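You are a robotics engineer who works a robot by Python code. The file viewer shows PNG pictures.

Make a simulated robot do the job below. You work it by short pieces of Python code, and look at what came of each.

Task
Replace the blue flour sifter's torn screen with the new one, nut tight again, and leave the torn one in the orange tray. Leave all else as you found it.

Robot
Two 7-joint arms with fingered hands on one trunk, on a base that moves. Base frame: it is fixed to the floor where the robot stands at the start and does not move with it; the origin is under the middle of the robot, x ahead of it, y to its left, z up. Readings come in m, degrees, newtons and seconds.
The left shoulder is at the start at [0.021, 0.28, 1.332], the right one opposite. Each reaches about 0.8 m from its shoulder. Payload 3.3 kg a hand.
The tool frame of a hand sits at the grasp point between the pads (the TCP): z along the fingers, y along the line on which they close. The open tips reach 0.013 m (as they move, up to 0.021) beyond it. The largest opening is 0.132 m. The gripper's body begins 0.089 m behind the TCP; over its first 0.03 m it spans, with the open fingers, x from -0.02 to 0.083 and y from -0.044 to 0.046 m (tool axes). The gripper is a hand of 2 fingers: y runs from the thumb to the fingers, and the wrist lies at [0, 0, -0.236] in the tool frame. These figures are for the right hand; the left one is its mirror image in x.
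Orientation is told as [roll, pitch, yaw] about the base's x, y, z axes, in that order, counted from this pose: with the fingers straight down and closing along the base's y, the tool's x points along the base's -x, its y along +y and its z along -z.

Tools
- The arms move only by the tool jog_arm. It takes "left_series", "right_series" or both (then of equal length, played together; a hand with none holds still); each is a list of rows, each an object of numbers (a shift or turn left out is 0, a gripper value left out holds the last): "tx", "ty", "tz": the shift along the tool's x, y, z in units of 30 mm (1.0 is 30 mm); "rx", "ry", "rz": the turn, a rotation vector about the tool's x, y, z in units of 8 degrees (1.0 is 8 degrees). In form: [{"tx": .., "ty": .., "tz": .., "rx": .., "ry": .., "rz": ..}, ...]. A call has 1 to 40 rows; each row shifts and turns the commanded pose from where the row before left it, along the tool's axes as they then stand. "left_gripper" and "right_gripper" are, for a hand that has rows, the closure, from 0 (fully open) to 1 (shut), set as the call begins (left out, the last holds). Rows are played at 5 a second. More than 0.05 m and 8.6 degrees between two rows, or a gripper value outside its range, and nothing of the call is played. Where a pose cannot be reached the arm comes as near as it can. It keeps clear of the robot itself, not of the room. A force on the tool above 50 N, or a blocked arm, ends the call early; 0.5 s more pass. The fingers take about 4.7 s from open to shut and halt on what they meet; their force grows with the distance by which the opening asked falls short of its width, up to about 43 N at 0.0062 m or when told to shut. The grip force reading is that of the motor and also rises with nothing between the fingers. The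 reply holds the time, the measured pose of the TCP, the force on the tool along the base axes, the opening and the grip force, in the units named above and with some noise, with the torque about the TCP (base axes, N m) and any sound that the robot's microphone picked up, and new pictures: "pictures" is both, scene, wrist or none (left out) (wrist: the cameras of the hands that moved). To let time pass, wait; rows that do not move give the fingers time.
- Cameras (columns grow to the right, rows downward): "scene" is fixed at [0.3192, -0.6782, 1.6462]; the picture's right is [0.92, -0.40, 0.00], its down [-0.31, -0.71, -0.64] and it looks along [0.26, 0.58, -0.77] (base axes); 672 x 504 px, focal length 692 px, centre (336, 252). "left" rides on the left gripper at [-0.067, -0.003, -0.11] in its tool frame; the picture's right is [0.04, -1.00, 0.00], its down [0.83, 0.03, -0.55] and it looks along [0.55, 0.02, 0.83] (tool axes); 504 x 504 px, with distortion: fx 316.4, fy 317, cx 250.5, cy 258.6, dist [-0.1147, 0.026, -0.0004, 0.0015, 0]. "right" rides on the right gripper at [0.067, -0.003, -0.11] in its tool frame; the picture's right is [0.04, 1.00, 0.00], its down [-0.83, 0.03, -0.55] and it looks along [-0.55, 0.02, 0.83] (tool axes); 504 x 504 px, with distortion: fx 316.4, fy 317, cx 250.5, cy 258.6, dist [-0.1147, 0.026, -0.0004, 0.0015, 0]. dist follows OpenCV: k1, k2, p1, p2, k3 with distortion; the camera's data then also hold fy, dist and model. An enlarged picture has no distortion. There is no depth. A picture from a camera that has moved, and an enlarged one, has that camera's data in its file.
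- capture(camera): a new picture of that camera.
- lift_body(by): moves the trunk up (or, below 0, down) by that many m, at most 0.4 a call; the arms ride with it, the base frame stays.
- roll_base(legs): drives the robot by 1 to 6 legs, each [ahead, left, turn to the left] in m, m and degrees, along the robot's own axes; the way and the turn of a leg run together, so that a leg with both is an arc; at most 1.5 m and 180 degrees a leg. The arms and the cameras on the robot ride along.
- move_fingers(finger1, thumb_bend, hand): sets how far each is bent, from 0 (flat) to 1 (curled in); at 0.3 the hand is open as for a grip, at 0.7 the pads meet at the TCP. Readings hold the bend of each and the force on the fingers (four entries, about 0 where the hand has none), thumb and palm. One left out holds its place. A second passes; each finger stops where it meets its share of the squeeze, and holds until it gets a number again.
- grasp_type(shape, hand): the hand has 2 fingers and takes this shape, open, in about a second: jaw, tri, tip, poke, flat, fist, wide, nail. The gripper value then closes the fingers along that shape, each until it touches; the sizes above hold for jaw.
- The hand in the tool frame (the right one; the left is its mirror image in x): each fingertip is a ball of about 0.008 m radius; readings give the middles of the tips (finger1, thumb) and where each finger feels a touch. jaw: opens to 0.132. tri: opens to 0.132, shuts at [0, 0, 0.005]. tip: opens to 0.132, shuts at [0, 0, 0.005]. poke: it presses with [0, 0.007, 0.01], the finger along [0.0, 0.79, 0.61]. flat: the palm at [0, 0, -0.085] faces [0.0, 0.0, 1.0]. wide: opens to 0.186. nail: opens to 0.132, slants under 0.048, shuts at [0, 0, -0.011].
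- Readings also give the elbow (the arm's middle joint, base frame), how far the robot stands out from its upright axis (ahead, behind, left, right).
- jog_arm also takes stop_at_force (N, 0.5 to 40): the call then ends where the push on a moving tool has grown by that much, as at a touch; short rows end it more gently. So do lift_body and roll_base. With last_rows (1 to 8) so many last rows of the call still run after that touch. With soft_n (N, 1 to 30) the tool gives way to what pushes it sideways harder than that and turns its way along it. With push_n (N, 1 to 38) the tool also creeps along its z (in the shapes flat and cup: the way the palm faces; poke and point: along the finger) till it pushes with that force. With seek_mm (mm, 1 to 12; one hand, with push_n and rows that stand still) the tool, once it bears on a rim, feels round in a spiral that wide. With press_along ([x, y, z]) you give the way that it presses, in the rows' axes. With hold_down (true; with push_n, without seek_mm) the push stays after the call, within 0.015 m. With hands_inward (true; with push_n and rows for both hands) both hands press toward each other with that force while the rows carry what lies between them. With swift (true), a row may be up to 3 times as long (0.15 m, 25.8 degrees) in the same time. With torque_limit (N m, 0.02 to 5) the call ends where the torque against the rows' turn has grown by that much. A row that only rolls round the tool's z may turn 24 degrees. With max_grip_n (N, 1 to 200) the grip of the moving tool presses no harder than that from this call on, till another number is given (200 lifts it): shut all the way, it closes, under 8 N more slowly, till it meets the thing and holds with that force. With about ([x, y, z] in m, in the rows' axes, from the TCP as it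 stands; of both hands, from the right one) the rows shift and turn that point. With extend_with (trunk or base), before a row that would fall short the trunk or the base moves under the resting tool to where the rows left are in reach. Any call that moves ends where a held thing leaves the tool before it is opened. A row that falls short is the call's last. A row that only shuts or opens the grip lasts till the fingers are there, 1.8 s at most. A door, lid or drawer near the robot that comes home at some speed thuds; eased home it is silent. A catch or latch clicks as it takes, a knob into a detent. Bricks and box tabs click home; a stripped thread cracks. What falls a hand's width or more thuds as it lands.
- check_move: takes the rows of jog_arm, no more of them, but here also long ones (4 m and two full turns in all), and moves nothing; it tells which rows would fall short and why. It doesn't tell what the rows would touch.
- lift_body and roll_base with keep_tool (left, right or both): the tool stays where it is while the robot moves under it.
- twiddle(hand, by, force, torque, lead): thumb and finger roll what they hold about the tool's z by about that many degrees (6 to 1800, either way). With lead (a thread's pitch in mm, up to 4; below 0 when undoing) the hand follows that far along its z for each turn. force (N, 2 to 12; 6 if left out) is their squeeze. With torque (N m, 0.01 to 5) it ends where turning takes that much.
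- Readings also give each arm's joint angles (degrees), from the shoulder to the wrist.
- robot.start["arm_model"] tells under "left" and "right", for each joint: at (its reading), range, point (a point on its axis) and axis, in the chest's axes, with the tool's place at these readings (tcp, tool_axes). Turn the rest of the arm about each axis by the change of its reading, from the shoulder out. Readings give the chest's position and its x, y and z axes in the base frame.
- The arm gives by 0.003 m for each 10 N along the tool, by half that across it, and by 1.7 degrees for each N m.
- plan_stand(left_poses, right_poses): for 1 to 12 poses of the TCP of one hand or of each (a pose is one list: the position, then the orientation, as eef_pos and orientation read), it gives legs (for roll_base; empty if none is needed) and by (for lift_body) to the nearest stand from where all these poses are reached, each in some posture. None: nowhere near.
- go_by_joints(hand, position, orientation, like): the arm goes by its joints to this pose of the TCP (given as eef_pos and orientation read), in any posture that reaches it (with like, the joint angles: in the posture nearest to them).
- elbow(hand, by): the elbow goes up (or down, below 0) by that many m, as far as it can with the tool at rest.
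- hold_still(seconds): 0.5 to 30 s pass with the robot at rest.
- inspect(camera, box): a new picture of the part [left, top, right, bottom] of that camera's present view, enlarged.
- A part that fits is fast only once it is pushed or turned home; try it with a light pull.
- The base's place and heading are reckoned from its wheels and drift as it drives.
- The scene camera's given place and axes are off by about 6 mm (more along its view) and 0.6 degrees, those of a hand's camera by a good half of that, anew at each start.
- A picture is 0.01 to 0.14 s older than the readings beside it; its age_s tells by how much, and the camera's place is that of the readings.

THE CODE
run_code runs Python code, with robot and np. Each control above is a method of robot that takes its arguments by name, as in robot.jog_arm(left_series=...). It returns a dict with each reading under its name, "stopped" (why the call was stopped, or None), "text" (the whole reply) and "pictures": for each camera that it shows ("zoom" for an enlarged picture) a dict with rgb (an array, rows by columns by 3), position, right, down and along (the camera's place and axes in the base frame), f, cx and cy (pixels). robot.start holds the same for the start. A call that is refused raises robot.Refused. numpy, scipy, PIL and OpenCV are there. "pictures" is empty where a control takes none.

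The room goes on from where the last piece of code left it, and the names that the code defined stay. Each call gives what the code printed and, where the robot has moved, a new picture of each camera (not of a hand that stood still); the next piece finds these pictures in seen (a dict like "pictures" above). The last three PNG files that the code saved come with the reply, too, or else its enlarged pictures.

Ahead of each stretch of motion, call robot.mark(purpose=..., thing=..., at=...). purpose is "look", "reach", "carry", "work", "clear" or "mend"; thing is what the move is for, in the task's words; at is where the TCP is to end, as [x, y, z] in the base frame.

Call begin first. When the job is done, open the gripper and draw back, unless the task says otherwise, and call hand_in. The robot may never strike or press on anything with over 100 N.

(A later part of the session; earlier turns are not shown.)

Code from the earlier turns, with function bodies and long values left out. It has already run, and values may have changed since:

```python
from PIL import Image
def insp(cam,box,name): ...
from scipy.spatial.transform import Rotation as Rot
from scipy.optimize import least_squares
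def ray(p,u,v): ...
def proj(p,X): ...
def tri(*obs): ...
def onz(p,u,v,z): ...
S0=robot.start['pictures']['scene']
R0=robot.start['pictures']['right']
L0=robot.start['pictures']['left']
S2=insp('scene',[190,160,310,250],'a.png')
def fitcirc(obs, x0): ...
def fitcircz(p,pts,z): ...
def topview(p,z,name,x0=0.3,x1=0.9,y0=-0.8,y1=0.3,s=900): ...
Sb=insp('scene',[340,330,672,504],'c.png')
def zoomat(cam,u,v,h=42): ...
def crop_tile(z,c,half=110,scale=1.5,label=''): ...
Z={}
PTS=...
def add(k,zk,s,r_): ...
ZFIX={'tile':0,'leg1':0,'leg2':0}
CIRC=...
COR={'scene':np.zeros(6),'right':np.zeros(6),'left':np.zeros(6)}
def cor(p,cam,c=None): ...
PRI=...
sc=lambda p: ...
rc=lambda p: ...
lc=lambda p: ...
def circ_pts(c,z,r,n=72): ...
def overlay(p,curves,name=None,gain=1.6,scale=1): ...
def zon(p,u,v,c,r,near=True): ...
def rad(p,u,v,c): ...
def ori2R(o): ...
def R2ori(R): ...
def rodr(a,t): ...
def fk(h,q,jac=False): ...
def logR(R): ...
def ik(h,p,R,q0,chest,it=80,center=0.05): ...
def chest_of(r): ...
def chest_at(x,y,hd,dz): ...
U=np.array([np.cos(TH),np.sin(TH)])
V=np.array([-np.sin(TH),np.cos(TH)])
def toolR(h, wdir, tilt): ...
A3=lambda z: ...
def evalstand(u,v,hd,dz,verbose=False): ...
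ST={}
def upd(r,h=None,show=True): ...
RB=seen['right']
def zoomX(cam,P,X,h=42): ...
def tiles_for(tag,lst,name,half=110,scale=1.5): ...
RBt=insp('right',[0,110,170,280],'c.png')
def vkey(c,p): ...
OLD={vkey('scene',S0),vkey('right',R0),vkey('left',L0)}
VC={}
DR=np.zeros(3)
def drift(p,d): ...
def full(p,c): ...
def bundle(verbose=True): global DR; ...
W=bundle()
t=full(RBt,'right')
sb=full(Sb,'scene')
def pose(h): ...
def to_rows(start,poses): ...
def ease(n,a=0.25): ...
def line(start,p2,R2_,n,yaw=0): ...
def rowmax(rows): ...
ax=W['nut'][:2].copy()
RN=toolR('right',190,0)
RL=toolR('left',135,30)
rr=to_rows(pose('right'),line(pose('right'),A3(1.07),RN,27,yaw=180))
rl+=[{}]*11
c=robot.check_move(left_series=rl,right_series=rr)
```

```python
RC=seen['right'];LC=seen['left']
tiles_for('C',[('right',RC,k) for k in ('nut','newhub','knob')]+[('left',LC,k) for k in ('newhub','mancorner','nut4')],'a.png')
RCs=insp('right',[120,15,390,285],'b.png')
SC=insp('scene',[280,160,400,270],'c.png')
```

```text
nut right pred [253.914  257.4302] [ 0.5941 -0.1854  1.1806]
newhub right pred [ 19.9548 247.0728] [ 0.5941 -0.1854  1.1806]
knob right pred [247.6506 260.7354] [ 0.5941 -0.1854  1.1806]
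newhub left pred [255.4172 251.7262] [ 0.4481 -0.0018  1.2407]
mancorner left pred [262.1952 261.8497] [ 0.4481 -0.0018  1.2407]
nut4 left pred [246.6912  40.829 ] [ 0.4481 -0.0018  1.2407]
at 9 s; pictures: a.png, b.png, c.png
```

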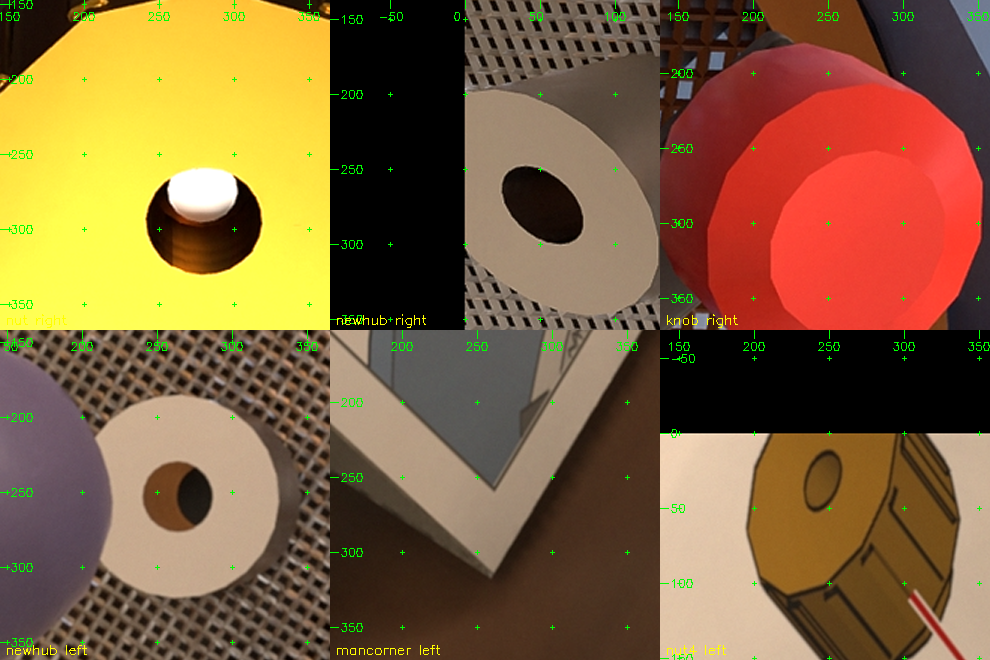

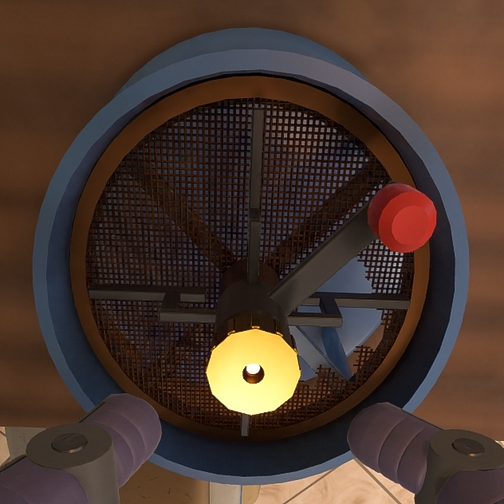

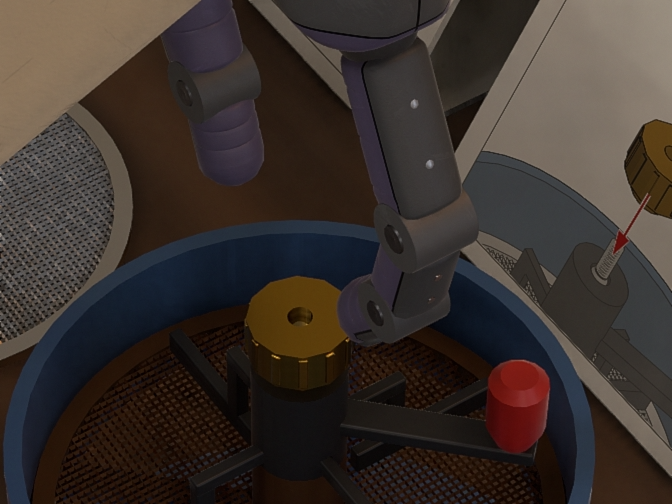

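```python
def t2z(c,X,Y): return (c[0]+((X%330)-165)/1.5,c[1]+((Y%330)-165)/1.5)
PTS['nut'].append(('right',Z['C','nut','right'],*t2z((254,257),204,221)))
PTS['newhub'].append(('right',Z['C','newhub','right'],*t2z((20,247),542.5,205)))
PTS['knob'].append(('right',Z['C','knob','right'],*t2z((248,261),858,243)))
PTS['newhub'].append(('left',Z['C','newhub','left'],*t2z((255,252),177.5,496.5)))
PTS['mancorner'].append(('left',Z['C','mancorner','left'],*t2z((262,262),494,489)))
PTS['nut4'].append(('left',Z['C','nut4','left'],*t2z((247,41),823,480.5)))
W=bundle()
def sphere_outline(p,X,r,n=40):
    d=X-p['position'];d/=np.linalg.norm(d);a=np.cross(d,[0.3,0.5,0.1]);a/=np.linalg.norm(a);b=np.cross(d,a);t=np.linspace(0,2*np.pi,n)
    return X+r*(np.outer(np.cos(t),a)+np.outer(np.sin(t),b))
T=[];TIPZ={}
for h,P in (('right',RC),('left',LC)):
    p,R=pose(h)
    for i in (0,1):
        X=p+R@np.array(ST[h+'_fingertips'][i]);z=zoomX(h,P,X);TIPZ[h,i]=(z,X);q=cor(z,h)
        T.append(overlay(q,[sphere_outline(q,X,0.008),X[None]]));print(h,i,proj(q,X),z['f'])
Image.fromarray(np.vstack([np.hstack(T[:2]),np.hstack(T[2:])])).save('a.png')
p,R=pose('right');q=full(SC,'scene');overlay(q,[sphere_outline(q,p+R@np.array(t),0.008) for t in ST['right_fingertips']],'b.png');
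```

```text
scene [-0.0001  0.0004 -0.0056 -0.0126  0.0024 -0.0072] [0.0019 0.0019 0.0039 0.0023 0.0025 0.0029]
right [-0.0011  0.0003  0.0001 -0.0021 -0.0025  0.0026] [0.0006 0.001  0.0019 0.0019 0.0017 0.0023]
left [-0.0003  0.0023 -0.0012 -0.0011 -0.0004 -0.0025] [0.0012 0.0012 0.0019 0.0028 0.0033 0.003 ]
nut [ 0.5276 -0.2003  1.0365] [0.0004 0.0006 0.0017]
knob [ 0.5741 -0.233   1.0263] [0.0006 0.0006 0.0017]
cup [0.4075 0.14   0.9239] [0.0013 0.004  0.0039]
mancorner [ 0.65   -0.0428  0.867 ] [0.0011 0.001  0.0018]
abovenut [ 0.7356 -0.3637  0.9147] [0.0013 0.0011 0.0019]
nut4 [ 0.6974 -0.1012  0.9305] [0.0012 0.001  0.0018]
tile [0.4015 0.1187 0.0058] [0.0022 0.0025 0.004 ]
leg1 [0.312  0.4196 0.0089] [0.0026 0.0041 0.0058]
leg2 [0.3539 0.4257 0.0112] [0.0026 0.0044 0.0066]
lev1 [ 0.6602 -0.4019  0.9266] [0.0011 0.0011 0.0019]
lev2 [ 0.663  -0.4231  0.927 ] [0.0011 0.0012 0.0019]
newhub [0.4878 0.0342 0.884 ] [0.0008 0.0012 0.0019]
newrim [0.487  0.0315 0.8628 0.0723] [0.0011 0.0016 0.002  0.0004]
ring [ 0.5246 -0.2022  0.9872  0.0787] [0.0012 0.0013 0.0027 0.0007]
drift [ 0.0004 -0.0011 -0.002 ] max res 4.007317154533467 cost 66.05682528484697
right 0 [[248.6215 251.7944]] 1851.3
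right 1 [[258.2741 254.0521]] 1847.3
left 0 [[258.03  256.391]] 1841.4
left 1 [[244.8927 254.4961]] 1849.3
at 9 s; pictures: a.png, b.png
```

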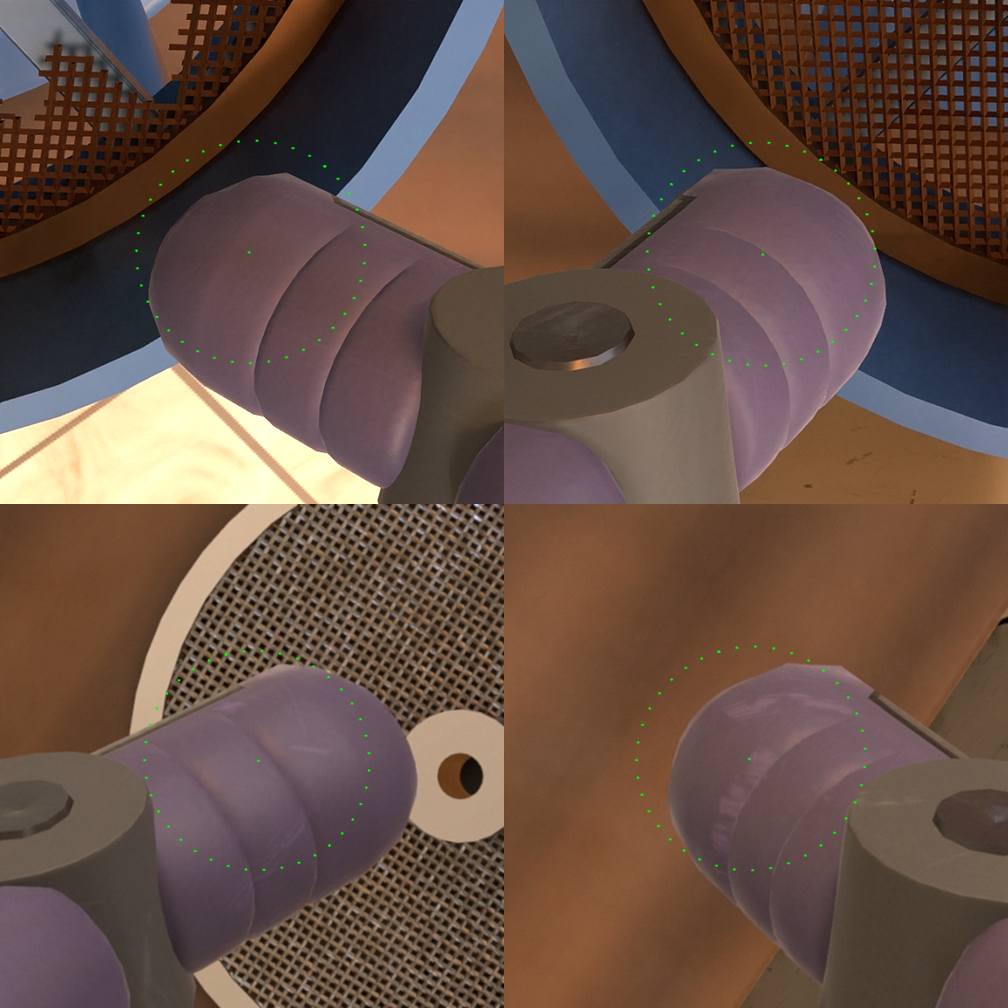

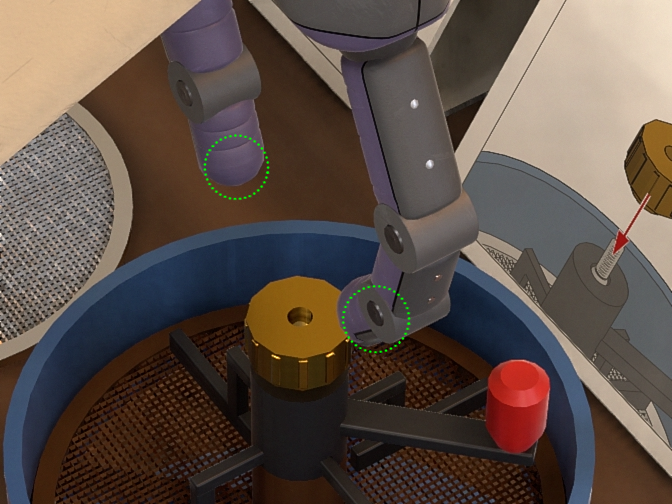

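```python
KNOWN=[('right',*TIPZ['right',0],248.6+10,251.8+28),('right',*TIPZ['right',1],258.3+9,254+28),('left',*TIPZ['left',0],258+40,256.4+22),('left',*TIPZ['left',1],244.9+39,254.5+22)]
def cor(p,cam,c=None):
    c=COR[cam] if c is None else c
    if '_R' not in p: p['_R']=Rot.from_matrix(np.stack([p['right'],p['down'],p['along']],1)).as_matrix()
    R=p['_R'];n=np.linalg.norm(c[3:]);R2_=R@rodr(c[3:]/n,n) if n>0 else R
    q=dict(p);q['position']=np.array(p['position'])+R@c[:3];q['right'],q['down'],q['along']=R2_.T;del q['_R']
    return q
def bundle(verbose=True):
    global DR
    cams=['scene','right','left'];names=list(PTS);cn=list(CIRC)
    views=sorted({vkey(c,p) for n in names for c,p,u,v in PTS[n]}|{vkey(c,p) for n in cn for c,p,_ in CIRC[n][0]})
    x0=np.concatenate([COR[c] for c in cams]+[tri(*[(full(p,c),u,v) for c,p,u,v in PTS[n]])[0] for n in names]+[CIRC[n][1] for n in cn]+[DR]+[np.zeros(6)]*len(views))
    b=18+3*len(names);b2=b+4*len(cn);VP=np.array([.0004]*3+[.0015]*3)
    def res(x):
        C={c:x[6*i:6*i+6] for i,c in enumerate(cams)};o=[C[c]/PRI[c] for c in cams]
        d=x[b2:b2+3];o.append(d/[.003,.003,.004]);vc={k:x[b2+3+6*i:b2+9+6*i] for i,k in enumerate(views)}
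        o+= [v/VP for v in vc.values()]
        def F(p,c):
            k=vkey(c,p);q=cor(p,c,C[c]+vc[k]);return drift(q,d) if k in OLD else q
        for c,p,X,u,v in KNOWN:o.append((proj(cor(p,c,C[c]),X)[0]-[u,v])/[8,25])
        for i,n in enumerate(names):
            X=x[18+3*i:21+3*i]
            for c,p,u,v in PTS[n]:o.append((proj(F(p,c),X)[0]-[u,v])/max(1.0,p['f']*0.0005))
            if n in ZFIX:o.append([(X[2]-ZFIX[n])/0.003])
        for i,n in enumerate(cn):
            k=x[b+4*i:b+4*i+4]
            for c,p,pts in CIRC[n][0]:
                q=F(p,c);o.append([(np.linalg.norm(onz(q,u,v,k[2])[:2]-k[:2])-k[3])/0.0007 for u,v in pts])
        return np.concatenate(o)
    s=least_squares(res,x0,method='lm')
    sd=np.sqrt(np.diag(np.linalg.inv(s.jac.T@s.jac)));x=s.x;out={}
    DR=x[b2:b2+3]
    for i,k in enumerate(views):VC[k]=x[b2+3+6*i:b2+9+6*i]
    for i,c in enumerate(cams):
        COR[c]=x[6*i:6*i+6]
        if verbose:print(c,x[6*i:6*i+6],sd[6*i:6*i+6])
    for i,n in enumerate(names):
        out[n]=x[18+3*i:21+3*i]
        if verbose:print(n,out[n],sd[18+3*i:21+3*i])
    for i,n in enumerate(cn):
        out[n]=x[b+4*i:b+4*i+4]
        if verbose:print(n,out[n],sd[b+4*i:b+4*i+4])
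    print('drift',DR,'max res',np.abs(s.fun).max(),'cost',s.cost)
    return out
W=bundle()
for k,v in VC.items():print(k[0],np.array(k[1:]),v)
for h,P in (('right',RC),('left',LC)):
    p,R=pose(h);print(h,R.T@(P['position']-p),R.T@P['along'],R.T@P['right'])
```

```text
scene [ 0.0024  0.0036 -0.011  -0.012   0.0021 -0.0071] [0.0017 0.0016 0.0027 0.0021 0.0023 0.0026]
right [-0.0018 -0.0018 -0.0002 -0.0029 -0.003   0.0031] [0.0003 0.0007 0.001  0.0018 0.0015 0.002 ]
left [-0.0034  0.0006 -0.0011 -0.004   0.0045 -0.0005] [0.0006 0.0008 0.001  0.0025 0.0028 0.0025]
nut [ 0.528  -0.2007  1.0328] [0.0004 0.0003 0.001 ]
knob [ 0.5753 -0.234   1.0225] [0.0005 0.0004 0.001 ]
cup [0.407  0.1421 0.9202] [0.0011 0.0024 0.0026]
mancorner [ 0.6515 -0.0422  0.8622] [0.0009 0.0007 0.0013]
abovenut [ 0.7375 -0.3663  0.9106] [0.0011 0.0009 0.0013]
nut4 [ 0.6994 -0.1011  0.9261] [0.001  0.0007 0.0012]
tile [ 0.4002  0.1183 -0.0008] [0.0019 0.0019 0.0027]
leg1 [0.3108 0.4218 0.0001] [0.0023 0.0025 0.0028]
leg2 [0.3531 0.429  0.0007] [0.0024 0.0025 0.0028]
lev1 [ 0.6614 -0.4049  0.9224] [0.0009 0.0008 0.0013]
lev2 [ 0.6642 -0.4263  0.9228] [0.001  0.0009 0.0013]
newhub [0.4881 0.0357 0.8798] [0.0007 0.0008 0.0013]
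newrim [0.4881 0.0352 0.8547 0.0735] [0.001  0.0011 0.0014 0.0003]
ring [ 0.5277 -0.2006  0.9824  0.0794] [0.0008 0.0006 0.0013 0.0004]
drift [-0.0009  0.     -0.0025] max res 1.7230144700441048 cost 19.626717105741356
left [ 0.4131 -0.0107  1.1984] [ 0.0001 -0.0001 -0.      0.0007  0.0004  0.0001]
left [ 0.5723 -0.0791  1.1987] [ 0.0001  0.0002 -0.0002 -0.001   0.0004 -0.0006]
right [ 0.2059 -0.2193  1.2834] [ 0.0001 -0.0001 -0.0001  0.0001  0.0003  0.0003]
right [ 0.4017 -0.3201  1.2838] [-0.0001  0.0001 -0.     -0.001  -0.0001  0.0002]
scene [ 0.3192 -0.6782  1.6462] [ 0.      0.     -0.     -0.0006  0.0001 -0.0003]
left [ 0.4481 -0.0018  1.2407] [ 0.0001 -0.0001  0.0002 -0.0004  0.0006  0.0005]
right [ 0.5941 -0.1854  1.1806] [-0.0003 -0.0001  0.0001  0.0005 -0.0009 -0.0001]
right [ 0.0671 -0.0027 -0.1106] [-0.5528  0.0225  0.833 ] [0.0421 0.9991 0.0011]
left [-0.0661 -0.0037 -0.1109] [0.552  0.024  0.8336] [ 0.0419 -0.9991  0.0011]
at 9 s; pictures: none, as the robot has not moved
```

```python
ax=W['nut'][:2].copy()
def go(h,p,R,n,start=None,yaw=0,show=True,**kw):
    s=start or pose(h);rows=to_rows(s,line(s,p,R,n,yaw))
    if 'g' in kw: kw[h+'_gripper']=kw.pop('g')
    return upd(robot.jog_arm(**{h+'_series':rows},**kw),h,show)
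r=go('right',A3(1.031),RN,4)
Sn=insp('scene',[250,170,420,385],'a.png');Rn=insp('right',[190,190,320,320],'b.png')
```

```text
t: 10.4
right_eef_pos: [0.527, -0.2007, 1.032]
right_orientation: [0.1, 0.0, -170.1]
right_force: [0.0, 0.5, 0.0]
right_wrist_torque: [-0.01, -0.05, -0.01]
right_gripper_width: 0.0456
right_gripper_force: 0.0
right_shape: tip
right_bend: [0.56, 0.56]
right_finger forces: [0.0, 0.1, 0.0, 0.0, 0.0, 0.0]
right_fingertips: [[0.0003, 0.0311, 0.0045], [-0.0005, -0.0306, 0.0048]]
right_joint angles: [114.6, 7.5, -122.1, 108.2, -55.7, 14.4, -82.1]
right_elbow: [0.5043, -0.3815, 1.4372]
right joints allow a turn about the tool's z of: [260.0, -100.0]
robot x, y, heading: [0.1662, -0.138, 9.6]
chest position: [0.17, -0.138, 1.3316]
at 10 s; pictures: scene, right, a.png, b.png
```

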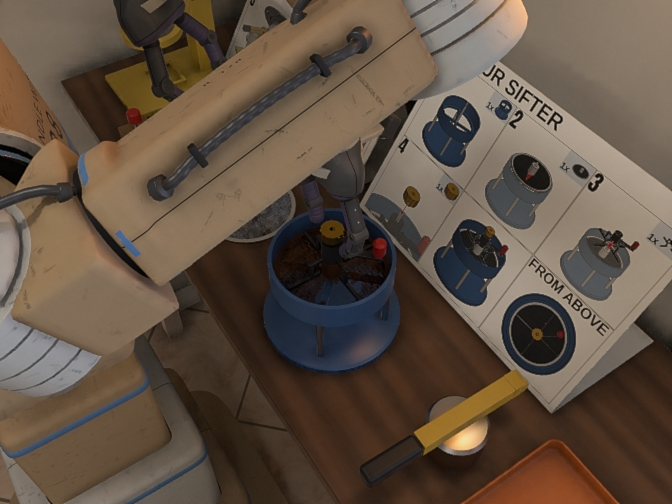

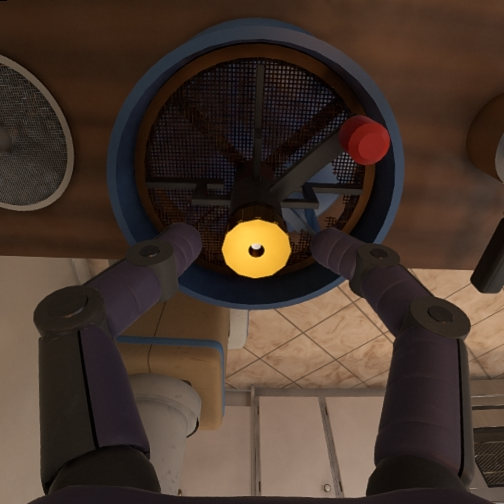

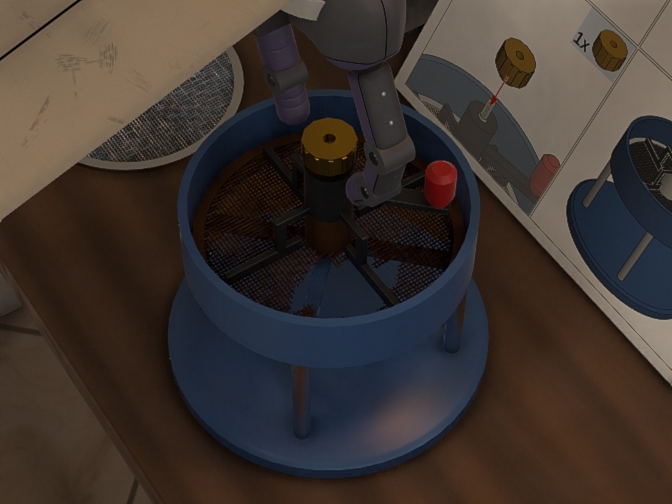

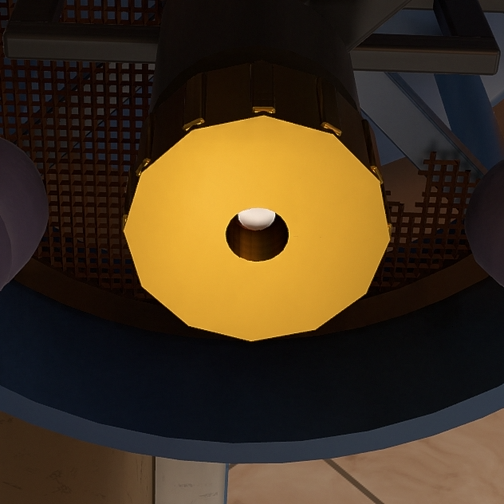

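```python
p,R=pose('right');q=cor(Rn,'right');X=onz(q,257.5,234.5,1.0328);print('nut top',X,'in tool',R.T@(X-p))
REF_TIGHT=dict(pose=pose('right'),Rn=Rn,Sn=Sn,full=seen['right'],S1=robot.inspect(camera='scene',box=[295,205,407,289])['pictures']['zoom'])
robot.mark(purpose='work',thing='nut (undo)',at=[0.528,-0.2007,1.045])
r=upd(robot.twiddle(hand='right',by=-22,force=8,lead=-1.0),'right')
Sn2=insp('scene',[250,170,420,385],'a.png');Rn2=insp('right',[190,190,320,320],'b.png')
```

```text
nut top [ 0.5282 -0.2009  1.0328] in tool [ 0.0011  0.0004 -0.0008]
t: 14.9
right_eef_pos: [0.5274, -0.2002, 1.0319]
right_orientation: [0.0, 0.2, -148.0]
right_force: [-0.2, 0.2, 0.4]
right_mean force: [0.14, -0.28, 0.11]
right_wrist_torque: [-0.01, -0.03, 0.03]
right_gripper_width: 0.0319
right_gripper_force: 0.0
right_shape: tip
right_bend: [0.6, 0.6]
right_finger forces: [0.0, 0.1, 0.0, 0.0, 0.0, 0.0]
right_fingertips: [[0.0003, 0.0236, 0.0043], [-0.0007, -0.0243, 0.005]]
right_joint angles: [113.6, 8.1, -120.4, 108.1, -57.7, 13.6, -104.5]
right_elbow: [0.5082, -0.3811, 1.4349]
robot x, y, heading: [0.1662, -0.138, 9.7]
chest position: [0.1703, -0.138, 1.3313]
fingers rolled: -22.0
strokes: 1
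at 15 s; pictures: scene, right, a.png, b.png
```

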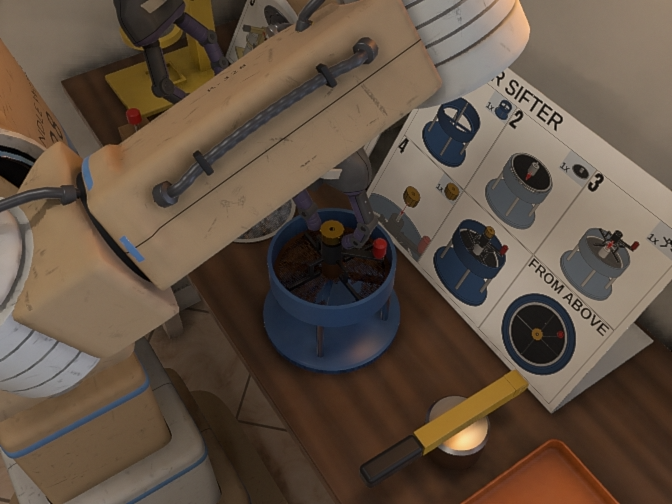

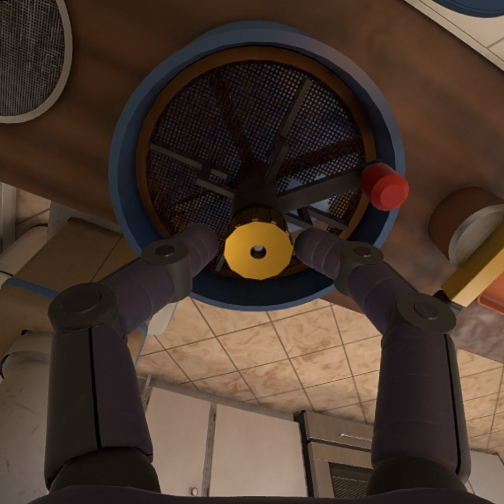

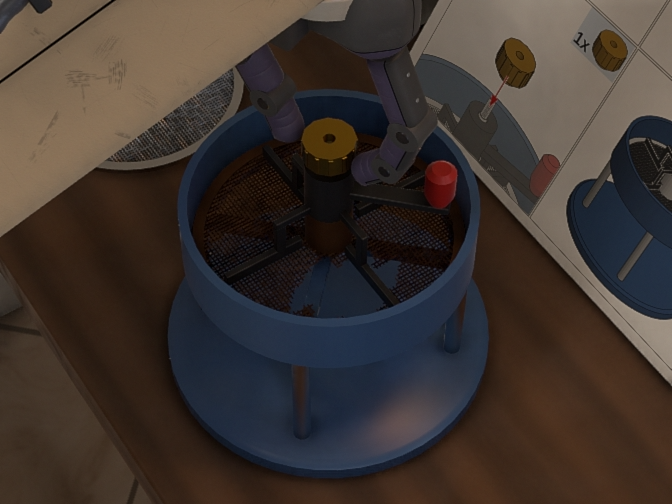

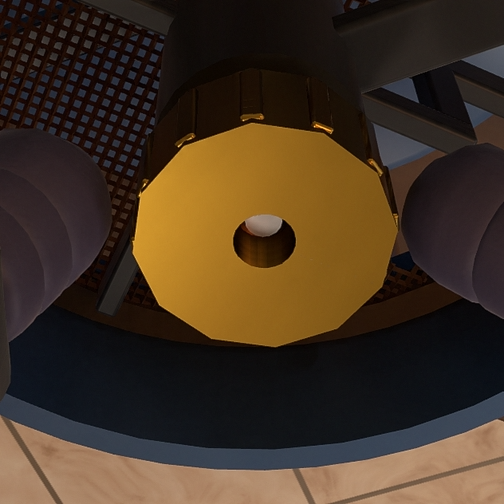

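```python
S1b=robot.inspect(camera='scene',box=[295,205,407,289])['pictures']['zoom']
Image.fromarray(np.hstack([crop_tile(z,np.array([222,170]),half=110,scale=2.2) for z in (REF_TIGHT['S1'],S1b)])).save('a.png')
print(r['text'][-400:],r['stopped'])
p,R=pose('right');q=cor(Rn2,'right');X=onz(q,264.5,241,1.0328);print('nut top',X,'in tool',R.T@(X-p))
```

```text
ight_joint angles: [113.6, 8.1, -120.4, 108.1, -57.7, 13.6, -104.5]
right_elbow: [0.5082, -0.3811, 1.4349]
trunk travel left (down, up): [-0.613, 0.148]
robot x, y, heading: [0.1662, -0.138, 9.7]
stands out: [0.434, 0.31, 0.467, 0.362]
chest position: [0.1703, -0.138, 1.3313]
chest axes: [[0.9858, 0.1676, -0.0076], [-0.1676, 0.9858, -0.0004], [0.0074, 0.0017, 1.0]]
fingers rolled: -22.0
strokes: 1 None
nut top [ 0.5277 -0.2021  1.0328] in tool [-0.0007  0.0018 -0.0009]
at 15 s; pictures: a.png
```

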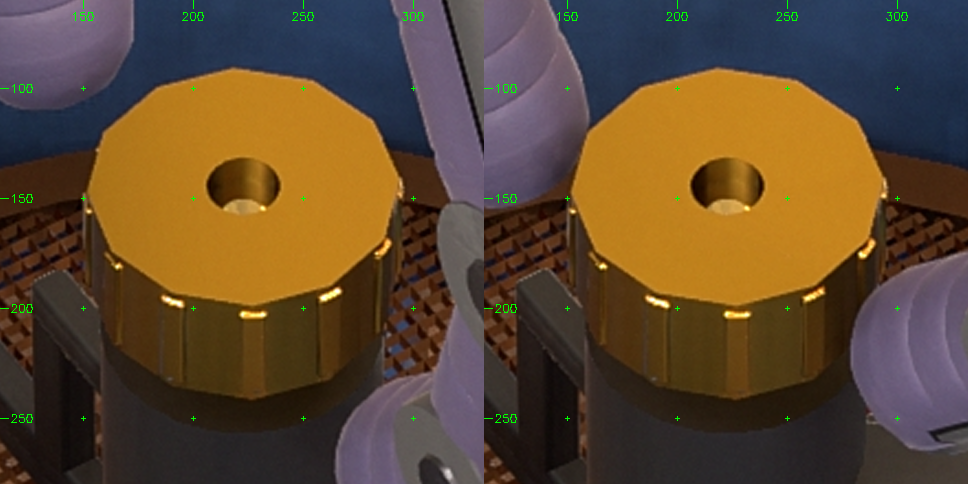

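```python
r=upd(robot.jog_arm(right_series=[dict(tx=-0.0004/0.03,ty=0.0013/0.03),{},{},{},{},{}],right_gripper=1.0,max_grip_n=35),'right')
Rg=insp('right',[190,190,320,320],'b.png')
```

```text
t: 16.8
right_eef_pos: [0.5272, -0.2018, 1.0303]
right_orientation: [0.0, 0.1, -148.0]
right_force: [-2.5, 0.1, -0.8]
right_mean force: [-0.53, 1.17, 0.15]
right_wrist_torque: [-0.04, 0.01, 0.04]
right_gripper_width: 0.0212
right_gripper_force: 35.5
right_shape: tip
right_bend: [0.65, 0.63]
right_finger forces: [30.7, 0.1, 0.0, 0.0, 32.6, 0.0]
right_fingertips: [[0.0001, 0.0167, 0.0054], [-0.0003, -0.018, 0.0041]]
right_touch: [[0.0002, 0.0133, 0.0045], [0.0001, -0.0134, 0.0044]]
right_joint angles: [113.6, 8.3, -120.5, 108.4, -57.7, 13.5, -104.5]
right_elbow: [0.5027, -0.384, 1.4355]
right joints allow a turn about the tool's z of: [280.0, -70.0]
robot x, y, heading: [0.1662, -0.138, 9.7]
chest position: [0.1704, -0.1377, 1.3313]
at 17 s; pictures: scene, right, b.png
```

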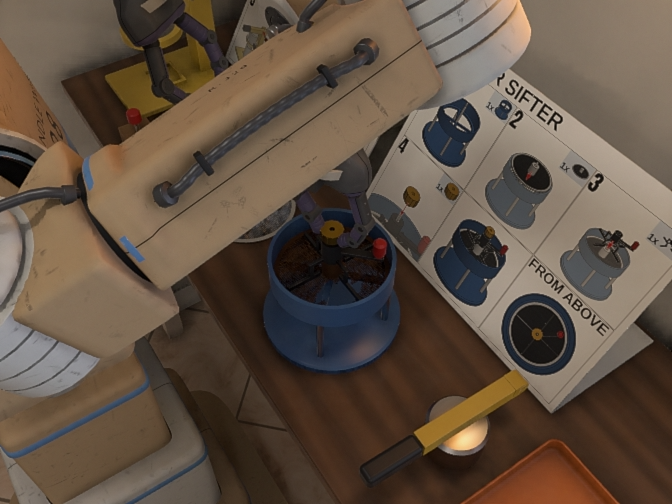

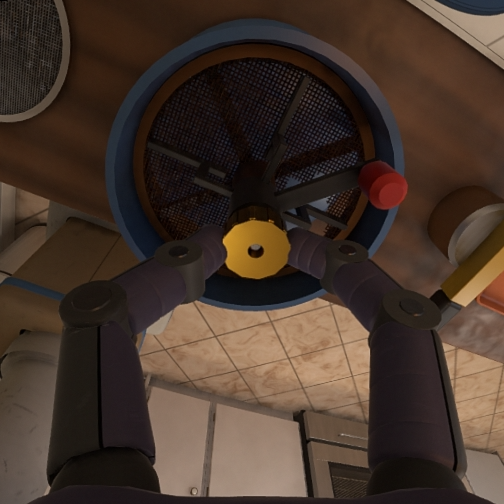

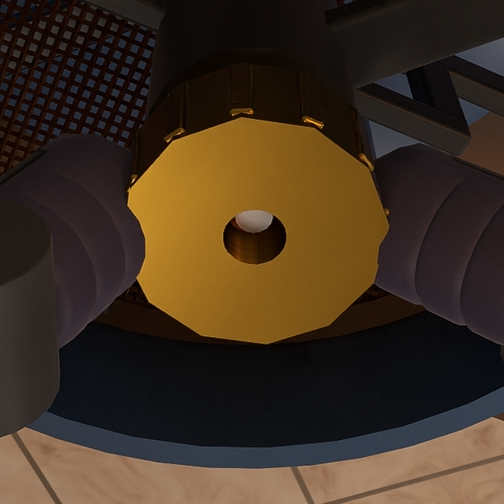

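```python
r=upd(robot.jog_arm(right_series=[dict(rz=-5/8)]*4,torque_limit=1.2),'right')
def nutview(name='a.png'):
    z=robot.inspect(camera='scene',box=[295,205,407,289])['pictures']['zoom']
    Image.fromarray(np.hstack([crop_tile(k,np.array([222,150]),half=110,scale=2.2) for k in (REF_TIGHT['S1'],z)])).save(name);return z
S1c=nutview();Sn3=insp('scene',[250,170,420,385],'b.png');Rg2=insp('right',[190,190,320,320],'c.png')
```

```text
t: 18.3
right_eef_pos: [0.5275, -0.202, 1.0305]
right_orientation: [0.1, 0.3, -128.0]
right_force: [1.3, 2.1, 0.2]
right_wrist_torque: [0.0, -0.02, -0.2]
right_gripper_width: 0.0212
right_gripper_force: 35.0
right_shape: tip
right_bend: [0.65, 0.63]
right_finger forces: [31.9, 0.0, 0.1, 0.0, 32.5, 0.1]
right_fingertips: [[0.0001, 0.0167, 0.0054], [-0.0003, -0.018, 0.0041]]
right_touch: [[-0.0007, 0.0135, 0.0049], [-0.0003, -0.0134, 0.0038]]
right_joint angles: [114.9, 7.8, -122.3, 108.8, -55.4, 13.8, -123.8]
right_elbow: [0.5018, -0.3822, 1.4391]
right joints allow a turn about the tool's z of: [300.0, -50.0]
robot x, y, heading: [0.1662, -0.138, 9.6]
chest position: [0.1705, -0.1376, 1.3313]
at 18 s; pictures: scene, right, a.png, b.png, c.png
```

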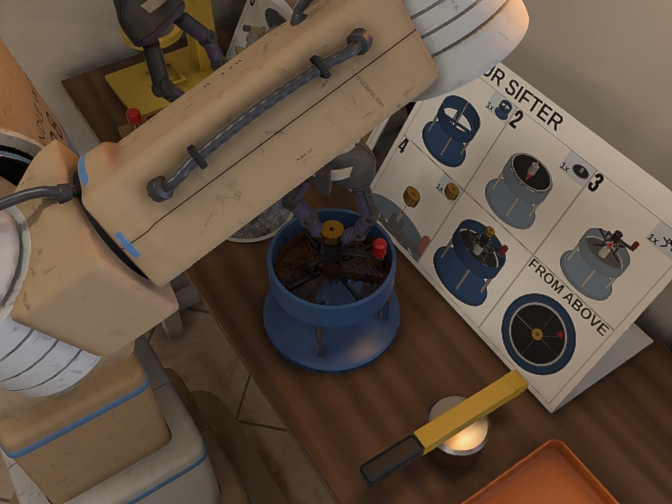

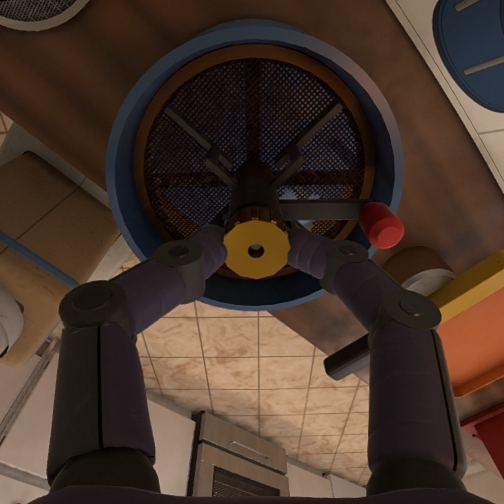

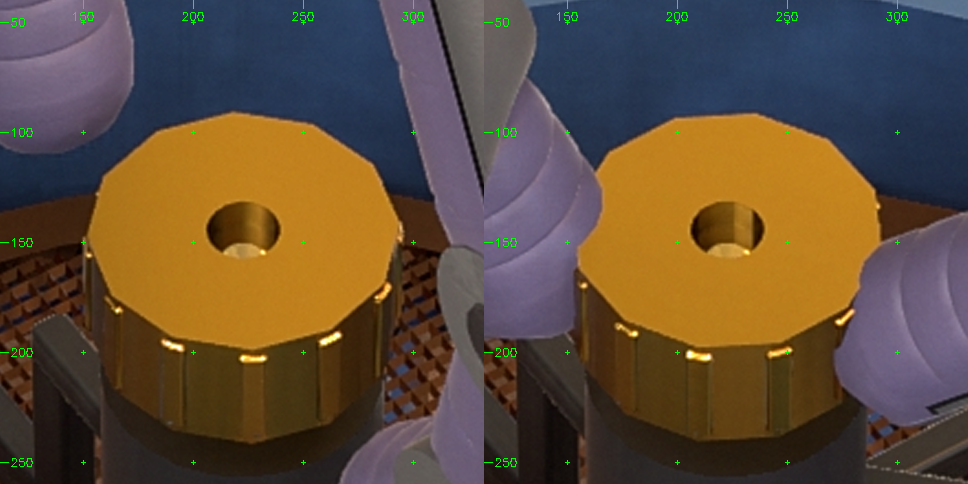

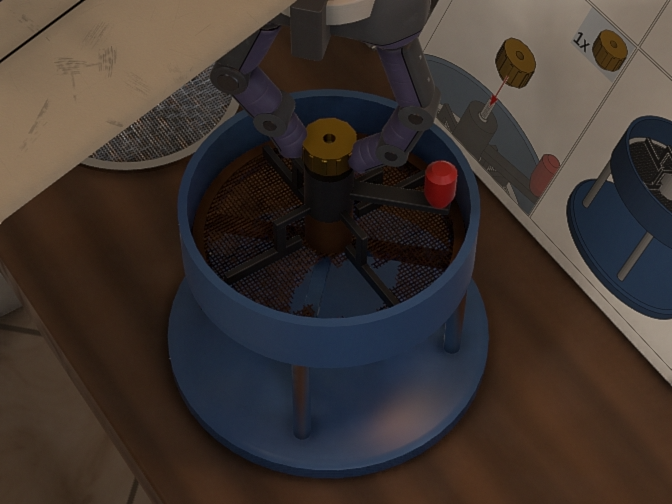

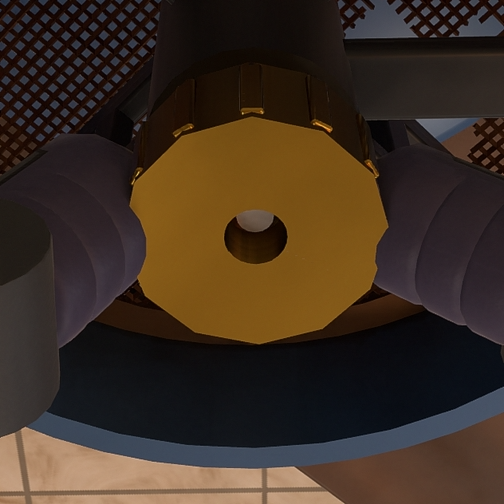

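```python
r=upd(robot.jog_arm(right_series=[dict(rz=-10/8)]*4,torque_limit=1.2),'right')
S1d=nutview();Rg3=insp('right',[190,190,320,320],'c.png')
```

```text
t: 19.4
right_eef_pos: [0.5294, -0.2016, 1.0318]
right_orientation: [0.2, 0.2, -87.8]
right_force: [2.9, 2.3, -0.5]
right_wrist_torque: [-0.05, -0.05, -0.05]
right_gripper_width: 0.0219
right_gripper_force: 34.9
right_shape: tip
right_bend: [0.65, 0.63]
right_finger forces: [33.4, 0.0, 0.0, 0.0, 30.9, 0.1]
right_fingertips: [[0.0001, 0.0167, 0.0054], [-0.0003, -0.018, 0.0041]]
right_touch: [[0.0007, 0.0129, 0.0052], [0.0, -0.013, 0.0042]]
right_joint angles: [117.5, 6.2, -126.2, 109.3, -50.7, 15.1, -162.8]
right_elbow: [0.4961, -0.3777, 1.4493]
right joints allow a turn about the tool's z of: [340.0, -10.0]
robot x, y, heading: [0.1662, -0.138, 9.6]
chest position: [0.1704, -0.1382, 1.33]
at 19 s; pictures: scene, right, a.png, c.png
```

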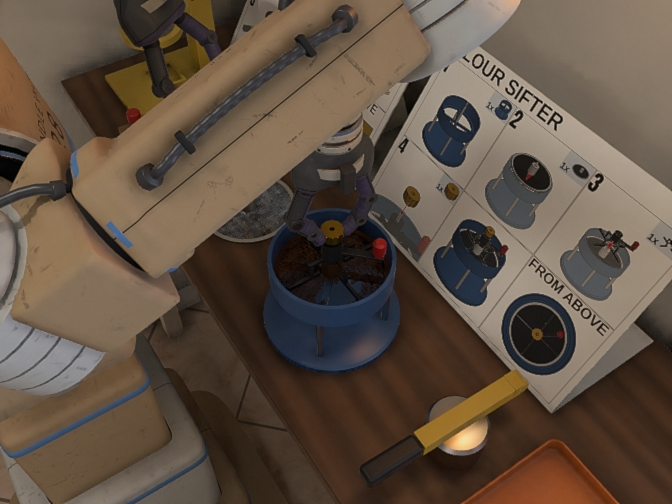

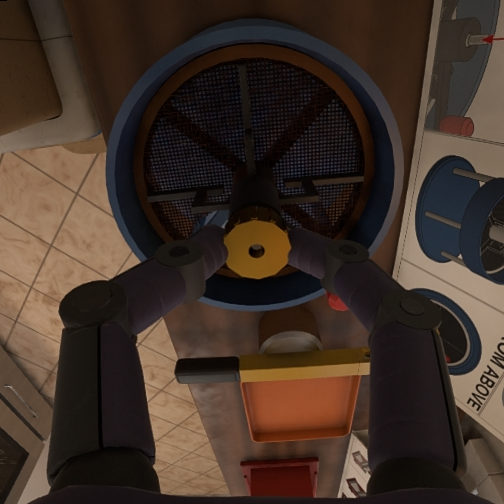

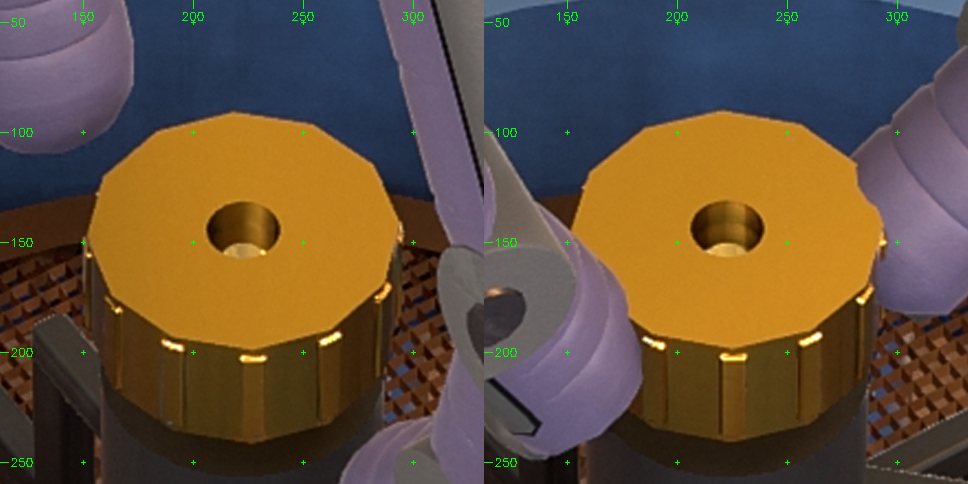

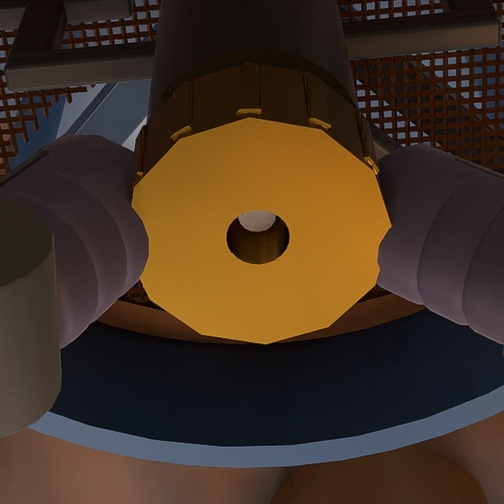

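```python
r=upd(robot.twiddle(hand='right',by=-720,force=8,lead=-1.0),'right');print(r['stopped'])
S1e=nutview();Rg4=insp('right',[190,190,320,320],'c.png')
```

```text
t: 77.2
right_eef_pos: [0.5277, -0.2008, 1.0344]
right_orientation: [-0.1, -0.7, 92.4]
right_force: [0.1, 1.0, -0.5]
right_mean force: [0.31, -0.09, -0.15]
right_wrist_torque: [0.02, 0.0, 0.0]
right_gripper_width: 0.0267
right_gripper_force: 0.0
right_shape: tip
right_bend: [0.61, 0.62]
right_finger forces: [0.0, 0.1, 0.0, 0.0, 0.0, 0.0]
right_fingertips: [[-0.0004, 0.0215, 0.0066], [-0.0004, -0.0229, 0.0048]]
right_joint angles: [96.8, 13.7, -96.5, 104.5, -83.0, 4.5, 8.1]
right_elbow: [0.5227, -0.4043, 1.3628]
robot x, y, heading: [0.1662, -0.138, 9.7]
chest position: [0.171, -0.1384, 1.3306]
fingers rolled: -720.0
strokes: 6
None
at 77 s; pictures: scene, right, a.png, c.png
```

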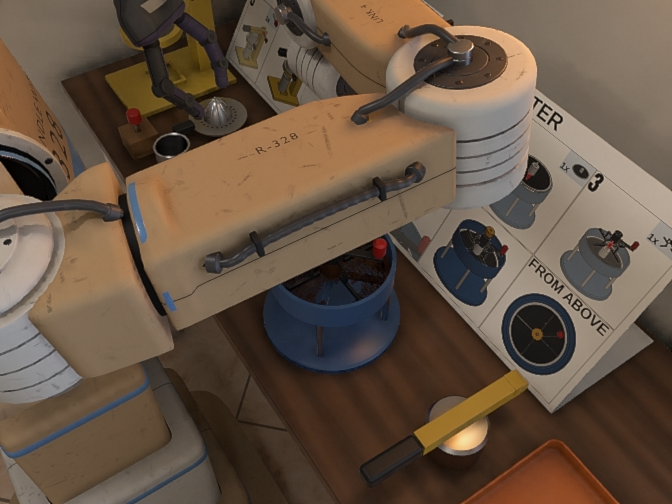

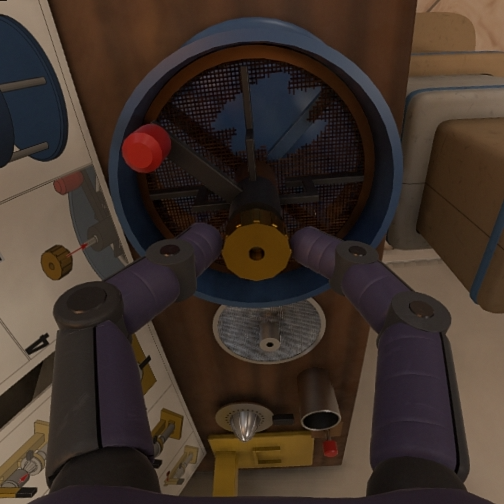

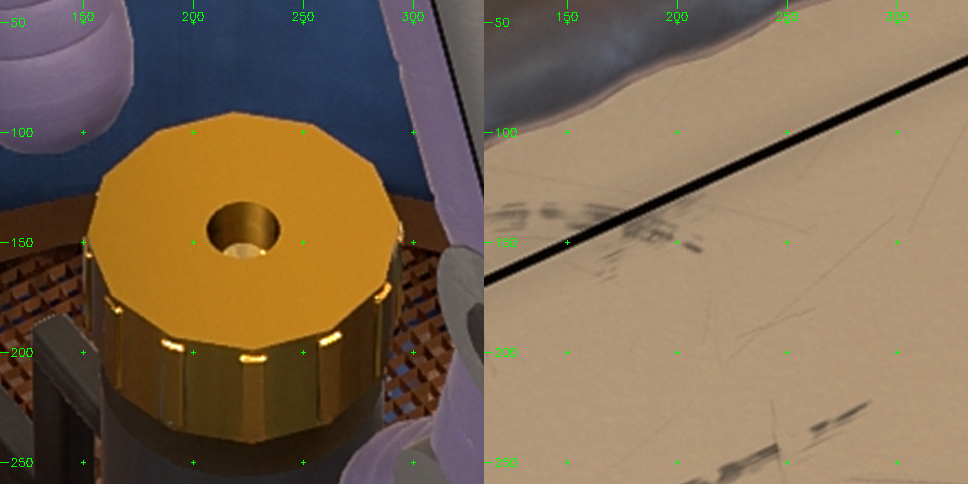

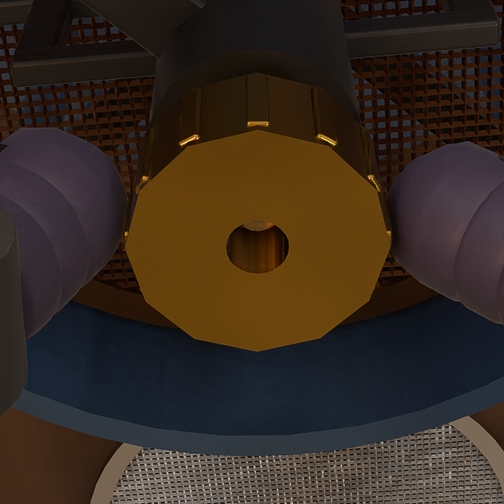

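```python
r=upd(robot.twiddle(hand='right',by=-1800,force=8,lead=-1.0),'right');print(r['stopped'])
Rg5=insp('right',[190,190,320,320],'c.png')
```

```text
t: 128.4
right_eef_pos: [0.5284, -0.2011, 1.0404]
right_orientation: [-0.3, 0.2, -97.4]
right_force: [-0.2, 0.2, -1.0]
right_wrist_torque: [0.01, 0.02, 0.04]
right_gripper_width: 0.0236
right_gripper_force: 8.0
right_shape: tip
right_bend: [0.63, 0.62]
right_finger forces: [6.9, 0.0, 0.0, 0.0, 6.8, 0.0]
right_fingertips: [[0.0007, 0.0191, 0.0053], [0.0003, -0.0193, 0.0042]]
right_touch: [[-0.0015, 0.0133, 0.0049], [0.0016, -0.014, 0.0041]]
right_joint angles: [107.5, 11.7, -109.6, 106.3, -69.7, 11.8, -159.2]
right_elbow: [0.5158, -0.4001, 1.4075]
robot x, y, heading: [0.1662, -0.138, 9.7]
chest position: [0.1709, -0.1385, 1.3306]
fingers rolled: -890.0
strokes: 6
stopped: it has come off its thread and is still held
it has come off its thread and is still held
at 128 s; pictures: scene, right, c.png
```

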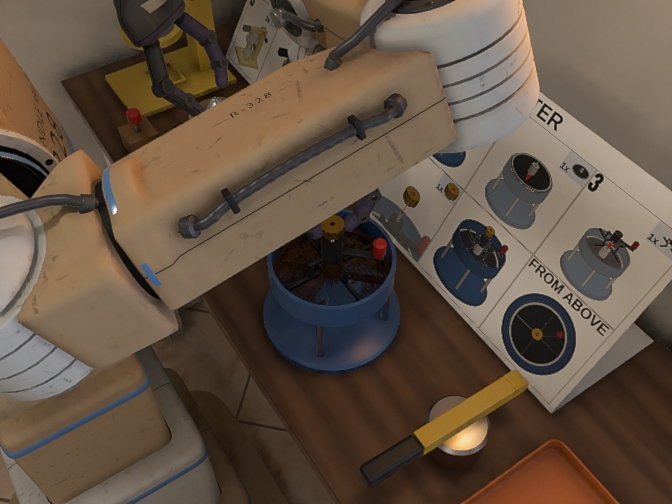

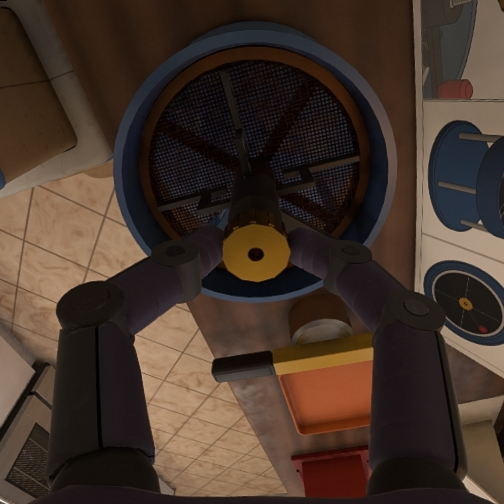

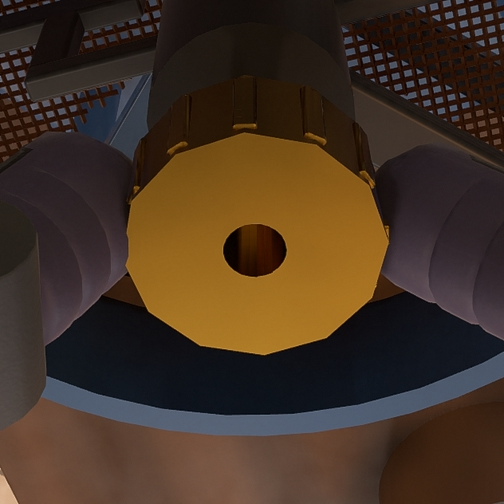

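```python
REF_OFF=dict(pose=pose('right'),Rn=Rg5,full=seen['right'],S1=nutview(),ring=robot.inspect(camera='right',box=[100,10,410,320])['pictures']['zoom'])
q=full(RB,'right')
for uv in [(117,92),(139,91),(124,160),(146,158)]:
    X=onz(q,*uv,0.922);print('handle',X,X[:2]@U,X[:2]@V)
camT=dict(RC);camT.pop('_R',None);camT.update(position=np.array([0.067,-0.003,-0.11]),right=np.array([0.0421,0.9991,0.0011]),along=np.array([-0.5528,0.0225,0.833]));camT['down']=np.cross(camT['along'],camT['right']);qT=cor(camT,'right')
for uv in [(70,311),(34,318),(150,252),(438,313),(470,322),(378,254)]:
    o,d=ray(qT,*uv);print(uv,o+d*(0.011-o[0])/d[0])
print('axis uv',ax@U,ax@V)
q=cor(seen['right'],'right')
for uv in [(299,433),(280,374)]:
    X=onz(q,*uv,0.872);print('tray',X[:2]@U,X[:2]@V)
```

```text
handle [ 0.4592 -0.4547  0.922 ] 0.3759958617908583 -0.525601636724873
handle [ 0.4543 -0.4312  0.922 ] 0.3751068324056541 -0.5016094152000468
handle [ 0.5323 -0.4458  0.922 ] 0.4495475103418891 -0.5291467599999403
handle [ 0.5252 -0.42    0.922 ] 0.44689810973116306 -0.5025299254626732
(70, 311) [ 0.011  -0.0504 -0.0506]
(34, 318) [ 0.011  -0.0588 -0.0539]
(150, 252) [ 0.011  -0.0366 -0.0211]
(438, 313) [ 0.011   0.0493 -0.0473]
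(470, 322) [ 0.011   0.0572 -0.0508]
(378, 254) [ 0.011   0.0418 -0.0176]
axis uv 0.48659056000122636 -0.28676572941753276
tray 0.44350451272995495 -0.7727496146103265
tray 0.44540659279008593 -0.5969388778219424
at 128 s; pictures: a.png
```

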